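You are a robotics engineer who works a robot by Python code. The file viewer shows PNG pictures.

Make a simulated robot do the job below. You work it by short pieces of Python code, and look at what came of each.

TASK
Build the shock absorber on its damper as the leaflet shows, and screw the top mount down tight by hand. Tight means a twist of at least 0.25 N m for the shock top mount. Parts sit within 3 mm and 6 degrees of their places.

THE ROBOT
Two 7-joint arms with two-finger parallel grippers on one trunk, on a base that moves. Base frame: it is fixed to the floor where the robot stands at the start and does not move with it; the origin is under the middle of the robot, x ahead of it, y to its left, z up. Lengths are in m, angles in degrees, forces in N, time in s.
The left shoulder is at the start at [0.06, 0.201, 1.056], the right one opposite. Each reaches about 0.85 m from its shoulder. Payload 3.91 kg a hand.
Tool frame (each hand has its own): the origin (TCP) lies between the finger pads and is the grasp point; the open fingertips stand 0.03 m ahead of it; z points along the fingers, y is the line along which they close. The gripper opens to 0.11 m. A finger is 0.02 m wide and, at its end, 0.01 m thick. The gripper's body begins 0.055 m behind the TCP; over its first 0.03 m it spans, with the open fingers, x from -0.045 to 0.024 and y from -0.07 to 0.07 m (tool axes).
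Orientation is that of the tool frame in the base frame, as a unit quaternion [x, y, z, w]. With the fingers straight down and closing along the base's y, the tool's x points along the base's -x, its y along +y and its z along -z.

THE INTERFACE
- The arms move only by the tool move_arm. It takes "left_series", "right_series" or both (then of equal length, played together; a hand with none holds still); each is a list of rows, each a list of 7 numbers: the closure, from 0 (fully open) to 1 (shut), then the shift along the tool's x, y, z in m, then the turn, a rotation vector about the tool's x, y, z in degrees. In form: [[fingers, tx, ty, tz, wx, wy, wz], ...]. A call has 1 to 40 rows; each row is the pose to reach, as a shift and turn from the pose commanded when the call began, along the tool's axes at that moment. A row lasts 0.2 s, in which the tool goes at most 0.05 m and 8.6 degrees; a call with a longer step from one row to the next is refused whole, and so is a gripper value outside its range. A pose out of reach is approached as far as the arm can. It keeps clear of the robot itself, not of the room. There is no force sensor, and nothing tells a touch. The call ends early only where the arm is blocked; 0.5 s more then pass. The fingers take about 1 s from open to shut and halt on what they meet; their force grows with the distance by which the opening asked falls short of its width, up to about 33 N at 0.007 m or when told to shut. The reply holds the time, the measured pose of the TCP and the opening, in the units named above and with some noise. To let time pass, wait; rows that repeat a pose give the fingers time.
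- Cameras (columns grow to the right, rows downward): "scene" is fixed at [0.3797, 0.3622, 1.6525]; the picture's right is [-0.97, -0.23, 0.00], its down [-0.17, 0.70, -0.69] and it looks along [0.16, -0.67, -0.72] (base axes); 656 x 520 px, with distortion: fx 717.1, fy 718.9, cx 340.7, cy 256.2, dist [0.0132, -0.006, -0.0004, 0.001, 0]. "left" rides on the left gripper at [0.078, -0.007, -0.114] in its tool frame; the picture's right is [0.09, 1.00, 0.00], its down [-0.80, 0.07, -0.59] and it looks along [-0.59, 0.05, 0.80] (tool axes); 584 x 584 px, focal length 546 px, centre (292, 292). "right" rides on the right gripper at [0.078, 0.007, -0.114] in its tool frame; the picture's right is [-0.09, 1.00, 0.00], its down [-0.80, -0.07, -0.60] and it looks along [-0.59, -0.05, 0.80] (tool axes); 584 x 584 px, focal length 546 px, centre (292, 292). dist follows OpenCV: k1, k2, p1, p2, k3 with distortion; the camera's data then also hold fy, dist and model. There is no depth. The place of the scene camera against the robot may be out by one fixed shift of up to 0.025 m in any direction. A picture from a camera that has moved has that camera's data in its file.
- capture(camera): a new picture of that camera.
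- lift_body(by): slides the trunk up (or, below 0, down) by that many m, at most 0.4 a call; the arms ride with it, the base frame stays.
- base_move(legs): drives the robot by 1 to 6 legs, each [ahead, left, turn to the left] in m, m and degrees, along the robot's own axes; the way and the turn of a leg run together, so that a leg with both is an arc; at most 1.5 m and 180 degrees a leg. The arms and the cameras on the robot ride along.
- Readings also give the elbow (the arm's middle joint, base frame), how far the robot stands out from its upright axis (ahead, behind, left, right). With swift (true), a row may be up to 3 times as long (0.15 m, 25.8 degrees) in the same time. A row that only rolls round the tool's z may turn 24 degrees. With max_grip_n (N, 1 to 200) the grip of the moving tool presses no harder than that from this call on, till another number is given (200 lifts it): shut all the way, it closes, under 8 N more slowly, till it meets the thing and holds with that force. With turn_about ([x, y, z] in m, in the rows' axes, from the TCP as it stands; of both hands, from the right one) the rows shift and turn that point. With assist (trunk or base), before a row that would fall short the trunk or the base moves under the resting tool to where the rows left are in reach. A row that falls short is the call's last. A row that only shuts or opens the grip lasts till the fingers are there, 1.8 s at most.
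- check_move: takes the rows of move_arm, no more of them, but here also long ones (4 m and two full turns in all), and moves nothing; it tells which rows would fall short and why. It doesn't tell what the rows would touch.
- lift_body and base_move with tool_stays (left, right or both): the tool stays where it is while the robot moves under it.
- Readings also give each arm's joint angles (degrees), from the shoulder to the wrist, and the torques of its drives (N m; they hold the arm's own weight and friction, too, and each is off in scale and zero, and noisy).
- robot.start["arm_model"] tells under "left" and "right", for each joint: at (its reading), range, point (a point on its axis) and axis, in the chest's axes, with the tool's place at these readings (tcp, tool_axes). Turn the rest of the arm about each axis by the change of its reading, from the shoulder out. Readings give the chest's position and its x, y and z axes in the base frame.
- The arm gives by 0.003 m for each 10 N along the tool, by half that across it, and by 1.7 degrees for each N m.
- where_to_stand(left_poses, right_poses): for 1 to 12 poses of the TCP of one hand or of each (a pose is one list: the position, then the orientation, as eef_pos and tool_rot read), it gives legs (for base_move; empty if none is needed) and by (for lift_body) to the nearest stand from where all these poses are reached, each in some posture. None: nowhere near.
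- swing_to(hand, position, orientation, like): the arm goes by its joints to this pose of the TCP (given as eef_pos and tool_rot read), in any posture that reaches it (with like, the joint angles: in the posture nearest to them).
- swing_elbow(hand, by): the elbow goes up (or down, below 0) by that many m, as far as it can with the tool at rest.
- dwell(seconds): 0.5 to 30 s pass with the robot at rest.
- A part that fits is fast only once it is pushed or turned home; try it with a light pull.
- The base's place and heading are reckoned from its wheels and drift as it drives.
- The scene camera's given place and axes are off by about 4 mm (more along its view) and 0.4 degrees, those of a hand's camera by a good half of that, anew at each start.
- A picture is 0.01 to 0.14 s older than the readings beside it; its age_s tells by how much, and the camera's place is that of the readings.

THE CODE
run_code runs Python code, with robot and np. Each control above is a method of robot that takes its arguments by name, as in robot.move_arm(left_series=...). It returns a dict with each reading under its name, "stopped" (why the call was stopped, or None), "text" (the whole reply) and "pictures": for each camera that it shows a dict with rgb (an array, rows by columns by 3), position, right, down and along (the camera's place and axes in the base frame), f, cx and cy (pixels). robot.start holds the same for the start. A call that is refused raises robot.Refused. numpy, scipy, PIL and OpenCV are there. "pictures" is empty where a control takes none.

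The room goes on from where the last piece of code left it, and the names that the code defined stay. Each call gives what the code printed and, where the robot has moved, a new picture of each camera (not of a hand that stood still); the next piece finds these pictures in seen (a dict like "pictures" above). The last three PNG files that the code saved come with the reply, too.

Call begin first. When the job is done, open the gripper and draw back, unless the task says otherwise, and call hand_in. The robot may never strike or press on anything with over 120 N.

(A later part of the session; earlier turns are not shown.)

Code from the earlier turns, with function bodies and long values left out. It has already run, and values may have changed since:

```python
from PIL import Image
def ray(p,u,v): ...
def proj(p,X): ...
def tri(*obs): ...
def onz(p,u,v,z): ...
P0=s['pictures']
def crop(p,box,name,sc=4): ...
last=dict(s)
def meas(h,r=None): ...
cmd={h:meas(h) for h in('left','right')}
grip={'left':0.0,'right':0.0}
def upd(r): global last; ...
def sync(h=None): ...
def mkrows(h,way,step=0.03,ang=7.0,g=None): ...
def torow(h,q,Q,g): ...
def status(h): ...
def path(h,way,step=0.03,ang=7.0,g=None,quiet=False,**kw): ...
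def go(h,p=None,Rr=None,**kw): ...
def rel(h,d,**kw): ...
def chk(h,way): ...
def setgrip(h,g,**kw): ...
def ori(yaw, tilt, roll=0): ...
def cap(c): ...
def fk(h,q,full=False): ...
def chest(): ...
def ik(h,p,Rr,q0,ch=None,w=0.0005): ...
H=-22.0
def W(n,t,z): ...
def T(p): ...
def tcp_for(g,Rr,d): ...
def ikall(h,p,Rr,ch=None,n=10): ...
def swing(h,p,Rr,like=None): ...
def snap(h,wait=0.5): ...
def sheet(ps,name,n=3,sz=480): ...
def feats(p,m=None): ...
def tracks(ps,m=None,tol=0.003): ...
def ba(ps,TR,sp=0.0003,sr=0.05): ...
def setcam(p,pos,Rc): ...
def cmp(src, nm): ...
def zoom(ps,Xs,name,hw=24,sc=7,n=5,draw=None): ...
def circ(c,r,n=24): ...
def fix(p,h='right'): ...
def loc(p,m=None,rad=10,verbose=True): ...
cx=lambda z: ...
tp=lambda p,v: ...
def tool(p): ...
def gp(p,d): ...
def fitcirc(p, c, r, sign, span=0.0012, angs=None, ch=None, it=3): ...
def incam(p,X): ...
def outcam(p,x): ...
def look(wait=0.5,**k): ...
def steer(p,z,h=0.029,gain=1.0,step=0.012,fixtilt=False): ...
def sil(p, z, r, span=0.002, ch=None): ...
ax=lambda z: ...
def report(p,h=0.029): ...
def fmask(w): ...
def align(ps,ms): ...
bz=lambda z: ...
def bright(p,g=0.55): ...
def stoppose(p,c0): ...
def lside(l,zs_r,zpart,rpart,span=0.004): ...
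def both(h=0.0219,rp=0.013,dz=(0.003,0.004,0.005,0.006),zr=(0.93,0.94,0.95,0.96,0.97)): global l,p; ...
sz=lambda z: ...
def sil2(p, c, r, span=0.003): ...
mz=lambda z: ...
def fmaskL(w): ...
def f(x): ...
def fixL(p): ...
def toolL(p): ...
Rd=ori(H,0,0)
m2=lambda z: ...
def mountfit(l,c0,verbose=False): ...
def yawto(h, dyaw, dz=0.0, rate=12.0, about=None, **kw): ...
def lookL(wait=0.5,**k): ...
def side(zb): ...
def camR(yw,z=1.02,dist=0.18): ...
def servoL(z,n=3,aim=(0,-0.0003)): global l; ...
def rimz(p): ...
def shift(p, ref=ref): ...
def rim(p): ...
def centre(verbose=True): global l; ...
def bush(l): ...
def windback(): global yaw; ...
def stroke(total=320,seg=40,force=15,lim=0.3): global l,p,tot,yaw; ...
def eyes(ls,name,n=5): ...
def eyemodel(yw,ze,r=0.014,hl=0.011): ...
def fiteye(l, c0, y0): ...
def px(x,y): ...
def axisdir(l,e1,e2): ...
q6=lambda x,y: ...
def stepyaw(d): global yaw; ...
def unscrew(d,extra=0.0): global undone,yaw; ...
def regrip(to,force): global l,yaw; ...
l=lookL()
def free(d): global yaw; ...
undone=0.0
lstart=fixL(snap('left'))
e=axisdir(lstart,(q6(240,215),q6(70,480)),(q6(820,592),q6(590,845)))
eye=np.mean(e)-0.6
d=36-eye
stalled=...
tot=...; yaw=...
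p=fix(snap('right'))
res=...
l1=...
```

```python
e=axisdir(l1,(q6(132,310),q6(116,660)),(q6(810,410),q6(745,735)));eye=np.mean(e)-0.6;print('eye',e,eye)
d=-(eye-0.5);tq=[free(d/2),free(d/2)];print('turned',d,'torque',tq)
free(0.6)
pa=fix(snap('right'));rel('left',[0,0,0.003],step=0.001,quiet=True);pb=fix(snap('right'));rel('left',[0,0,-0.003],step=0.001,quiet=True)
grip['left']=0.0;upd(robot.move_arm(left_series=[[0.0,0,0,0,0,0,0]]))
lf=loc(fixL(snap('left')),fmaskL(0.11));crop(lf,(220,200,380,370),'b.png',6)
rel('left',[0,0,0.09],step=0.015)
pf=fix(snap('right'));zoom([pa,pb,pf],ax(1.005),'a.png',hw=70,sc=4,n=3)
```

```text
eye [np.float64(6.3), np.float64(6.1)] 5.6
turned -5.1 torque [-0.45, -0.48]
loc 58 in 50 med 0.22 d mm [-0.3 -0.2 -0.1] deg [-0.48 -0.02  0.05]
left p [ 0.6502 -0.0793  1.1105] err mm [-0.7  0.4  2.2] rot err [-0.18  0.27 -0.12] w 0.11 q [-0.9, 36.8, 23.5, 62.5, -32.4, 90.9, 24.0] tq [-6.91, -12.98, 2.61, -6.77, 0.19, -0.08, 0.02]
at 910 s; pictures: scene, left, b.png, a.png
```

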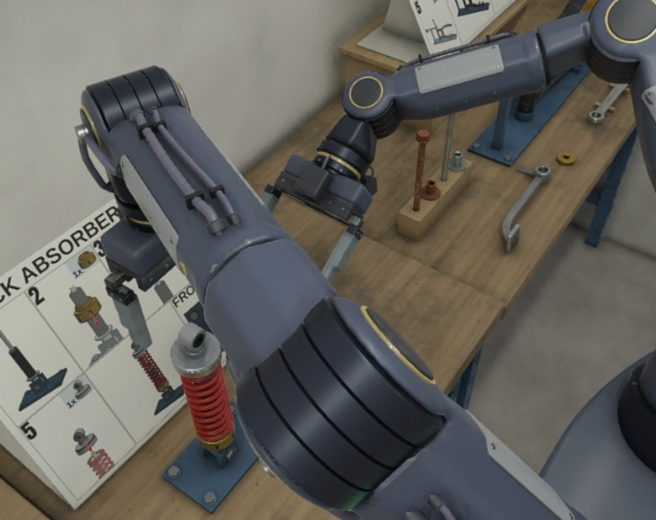

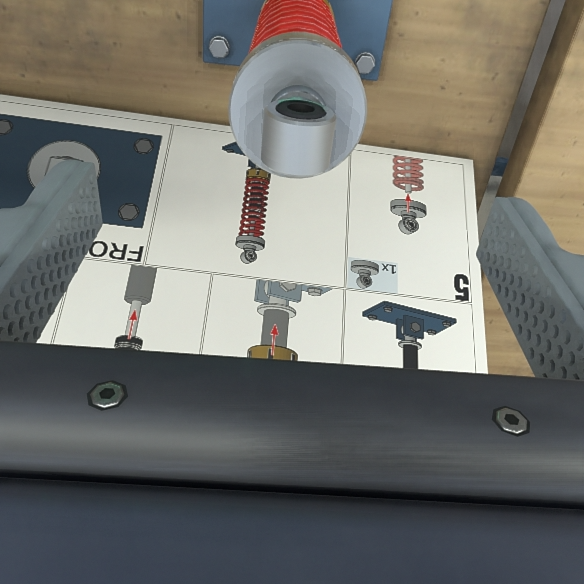

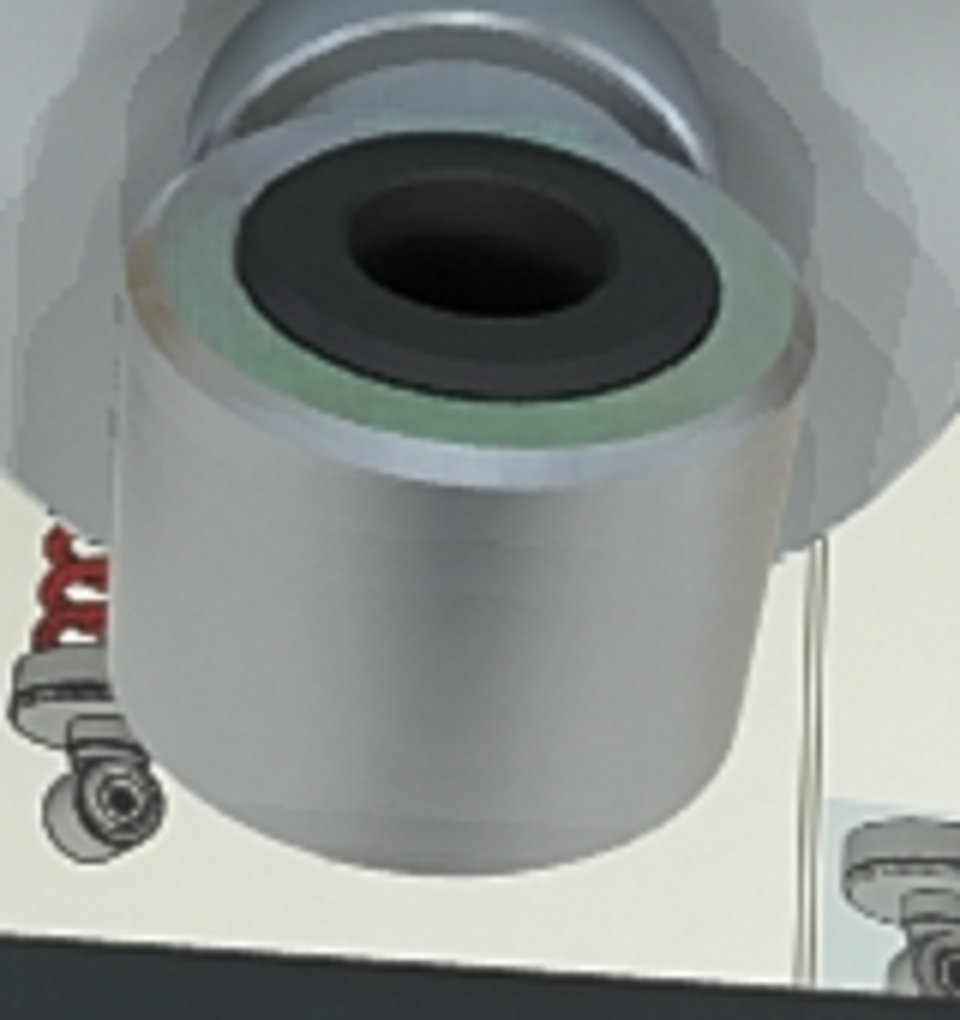

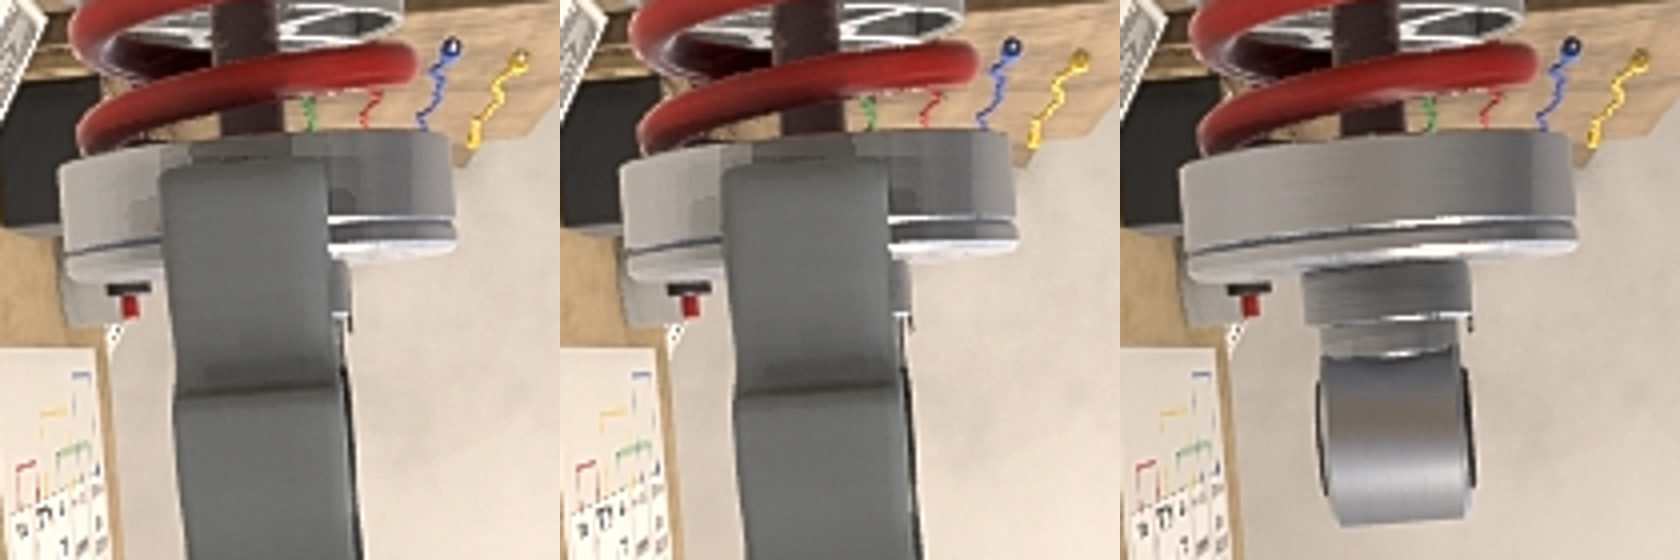

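```python
print('eye',axisdir(lf,(q6(125,300),q6(110,650)),(q6(806,400),q6(738,720))))
go('left',W(0.45,0.42,1.17),ori(H-30,15,0),step=0.025)
go('right',W(0.62,-0.06,0.97),ori(H+88,53,0),step=0.02)
pf=fix(snap('right'));im=Image.fromarray(pf['rgb']).crop((190,0,410,370)).rotate(180);im.resize((im.width*4,im.height*4),Image.BICUBIC).save('a.png')
go('right',W(0.52,-0.18,1.12),ori(H+65,45,0),step=0.025)
upd(robot.dwell(seconds=2))
sc=cap('scene');im=Image.new('RGB',(1312,520));im.paste(Image.fromarray(P0['scene']['rgb']),(0,0));im.paste(Image.fromarray(sc['rgb']),(656,0));im.save('b.png')
```

```text
eye [np.float64(1.0), np.float64(0.2)]
left p [0.5738 0.2215 1.1724] err mm [-0.8  0.7  2.4] rot err [-0.22 -0.23  0.07] w 0.11 q [39.1, -3.8, 13.1, 85.8, -4.2, 80.5, -58.2] tq [-3.28, -7.79, 1.75, -8.1, 0.36, -0.16, 0.08]
right p [ 0.5511 -0.2881  0.9693] err mm [-1.3 -0.2 -0.7] rot err [ 0.26 -0.08 -0.1 ] w 0.1102 q [25.8, 50.3, 39.3, 86.5, 5.2, 48.1, -90.6] tq [-5.38, -17.34, 5.04, -3.32, 0.6, 0.04, 0.07]
right p [ 0.4136 -0.3607  1.1221] err mm [-1.1  1.   2.1] rot err [-0.03  0.24  0.09] w 0.1102 q [46.3, 5.3, 43.6, 105.1, 22.3, 56.0, -81.9] tq [-2.62, -9.25, 2.71, -5.97, 0.69, -0.17, 0.05]
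at 920 s; pictures: scene, right, left, a.png, b.png
```

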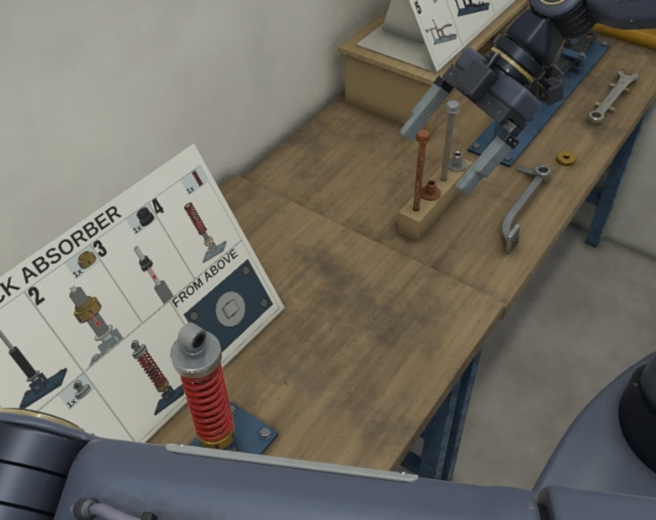

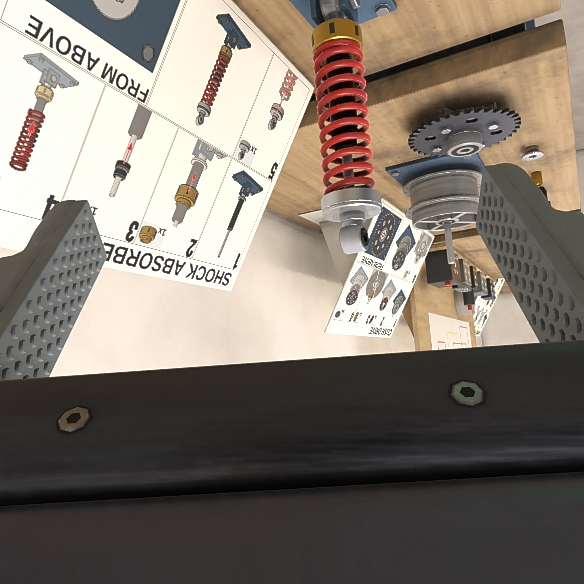

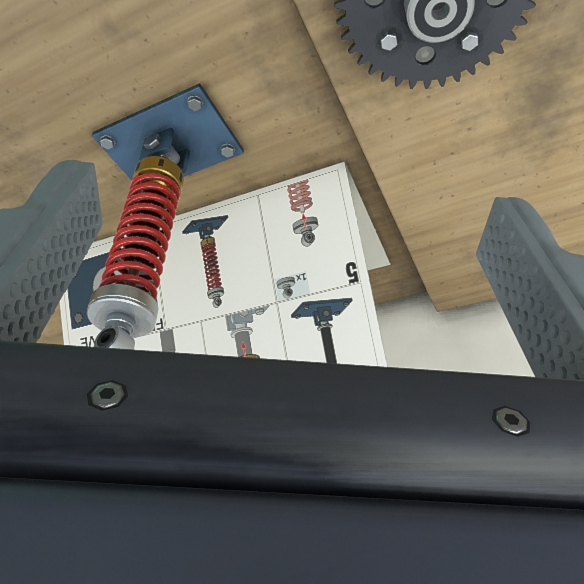

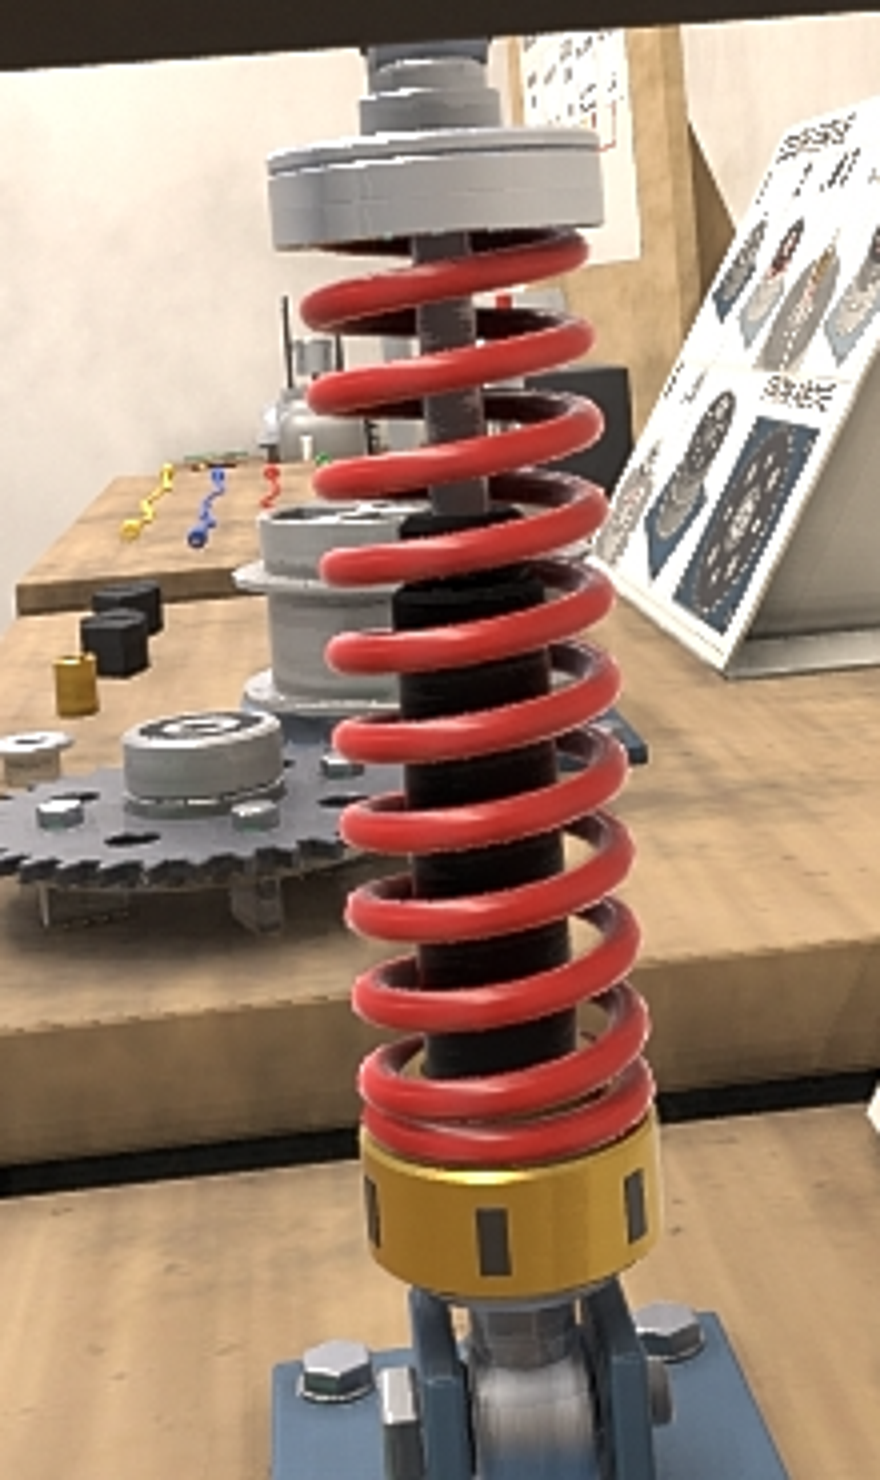

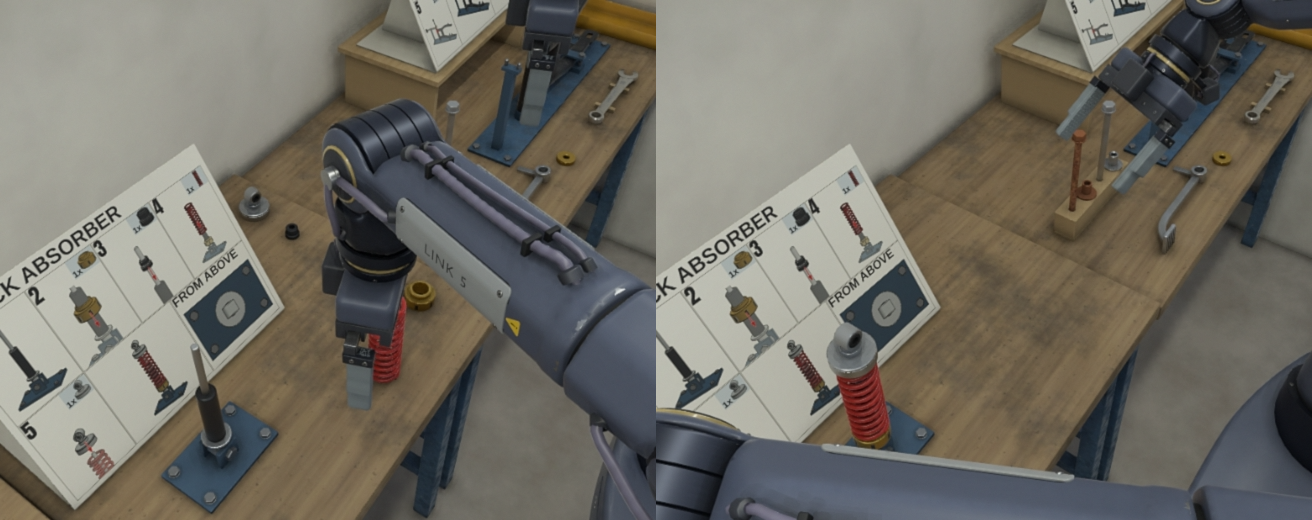

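Request:
hand_in()

```text
Handed in.
```

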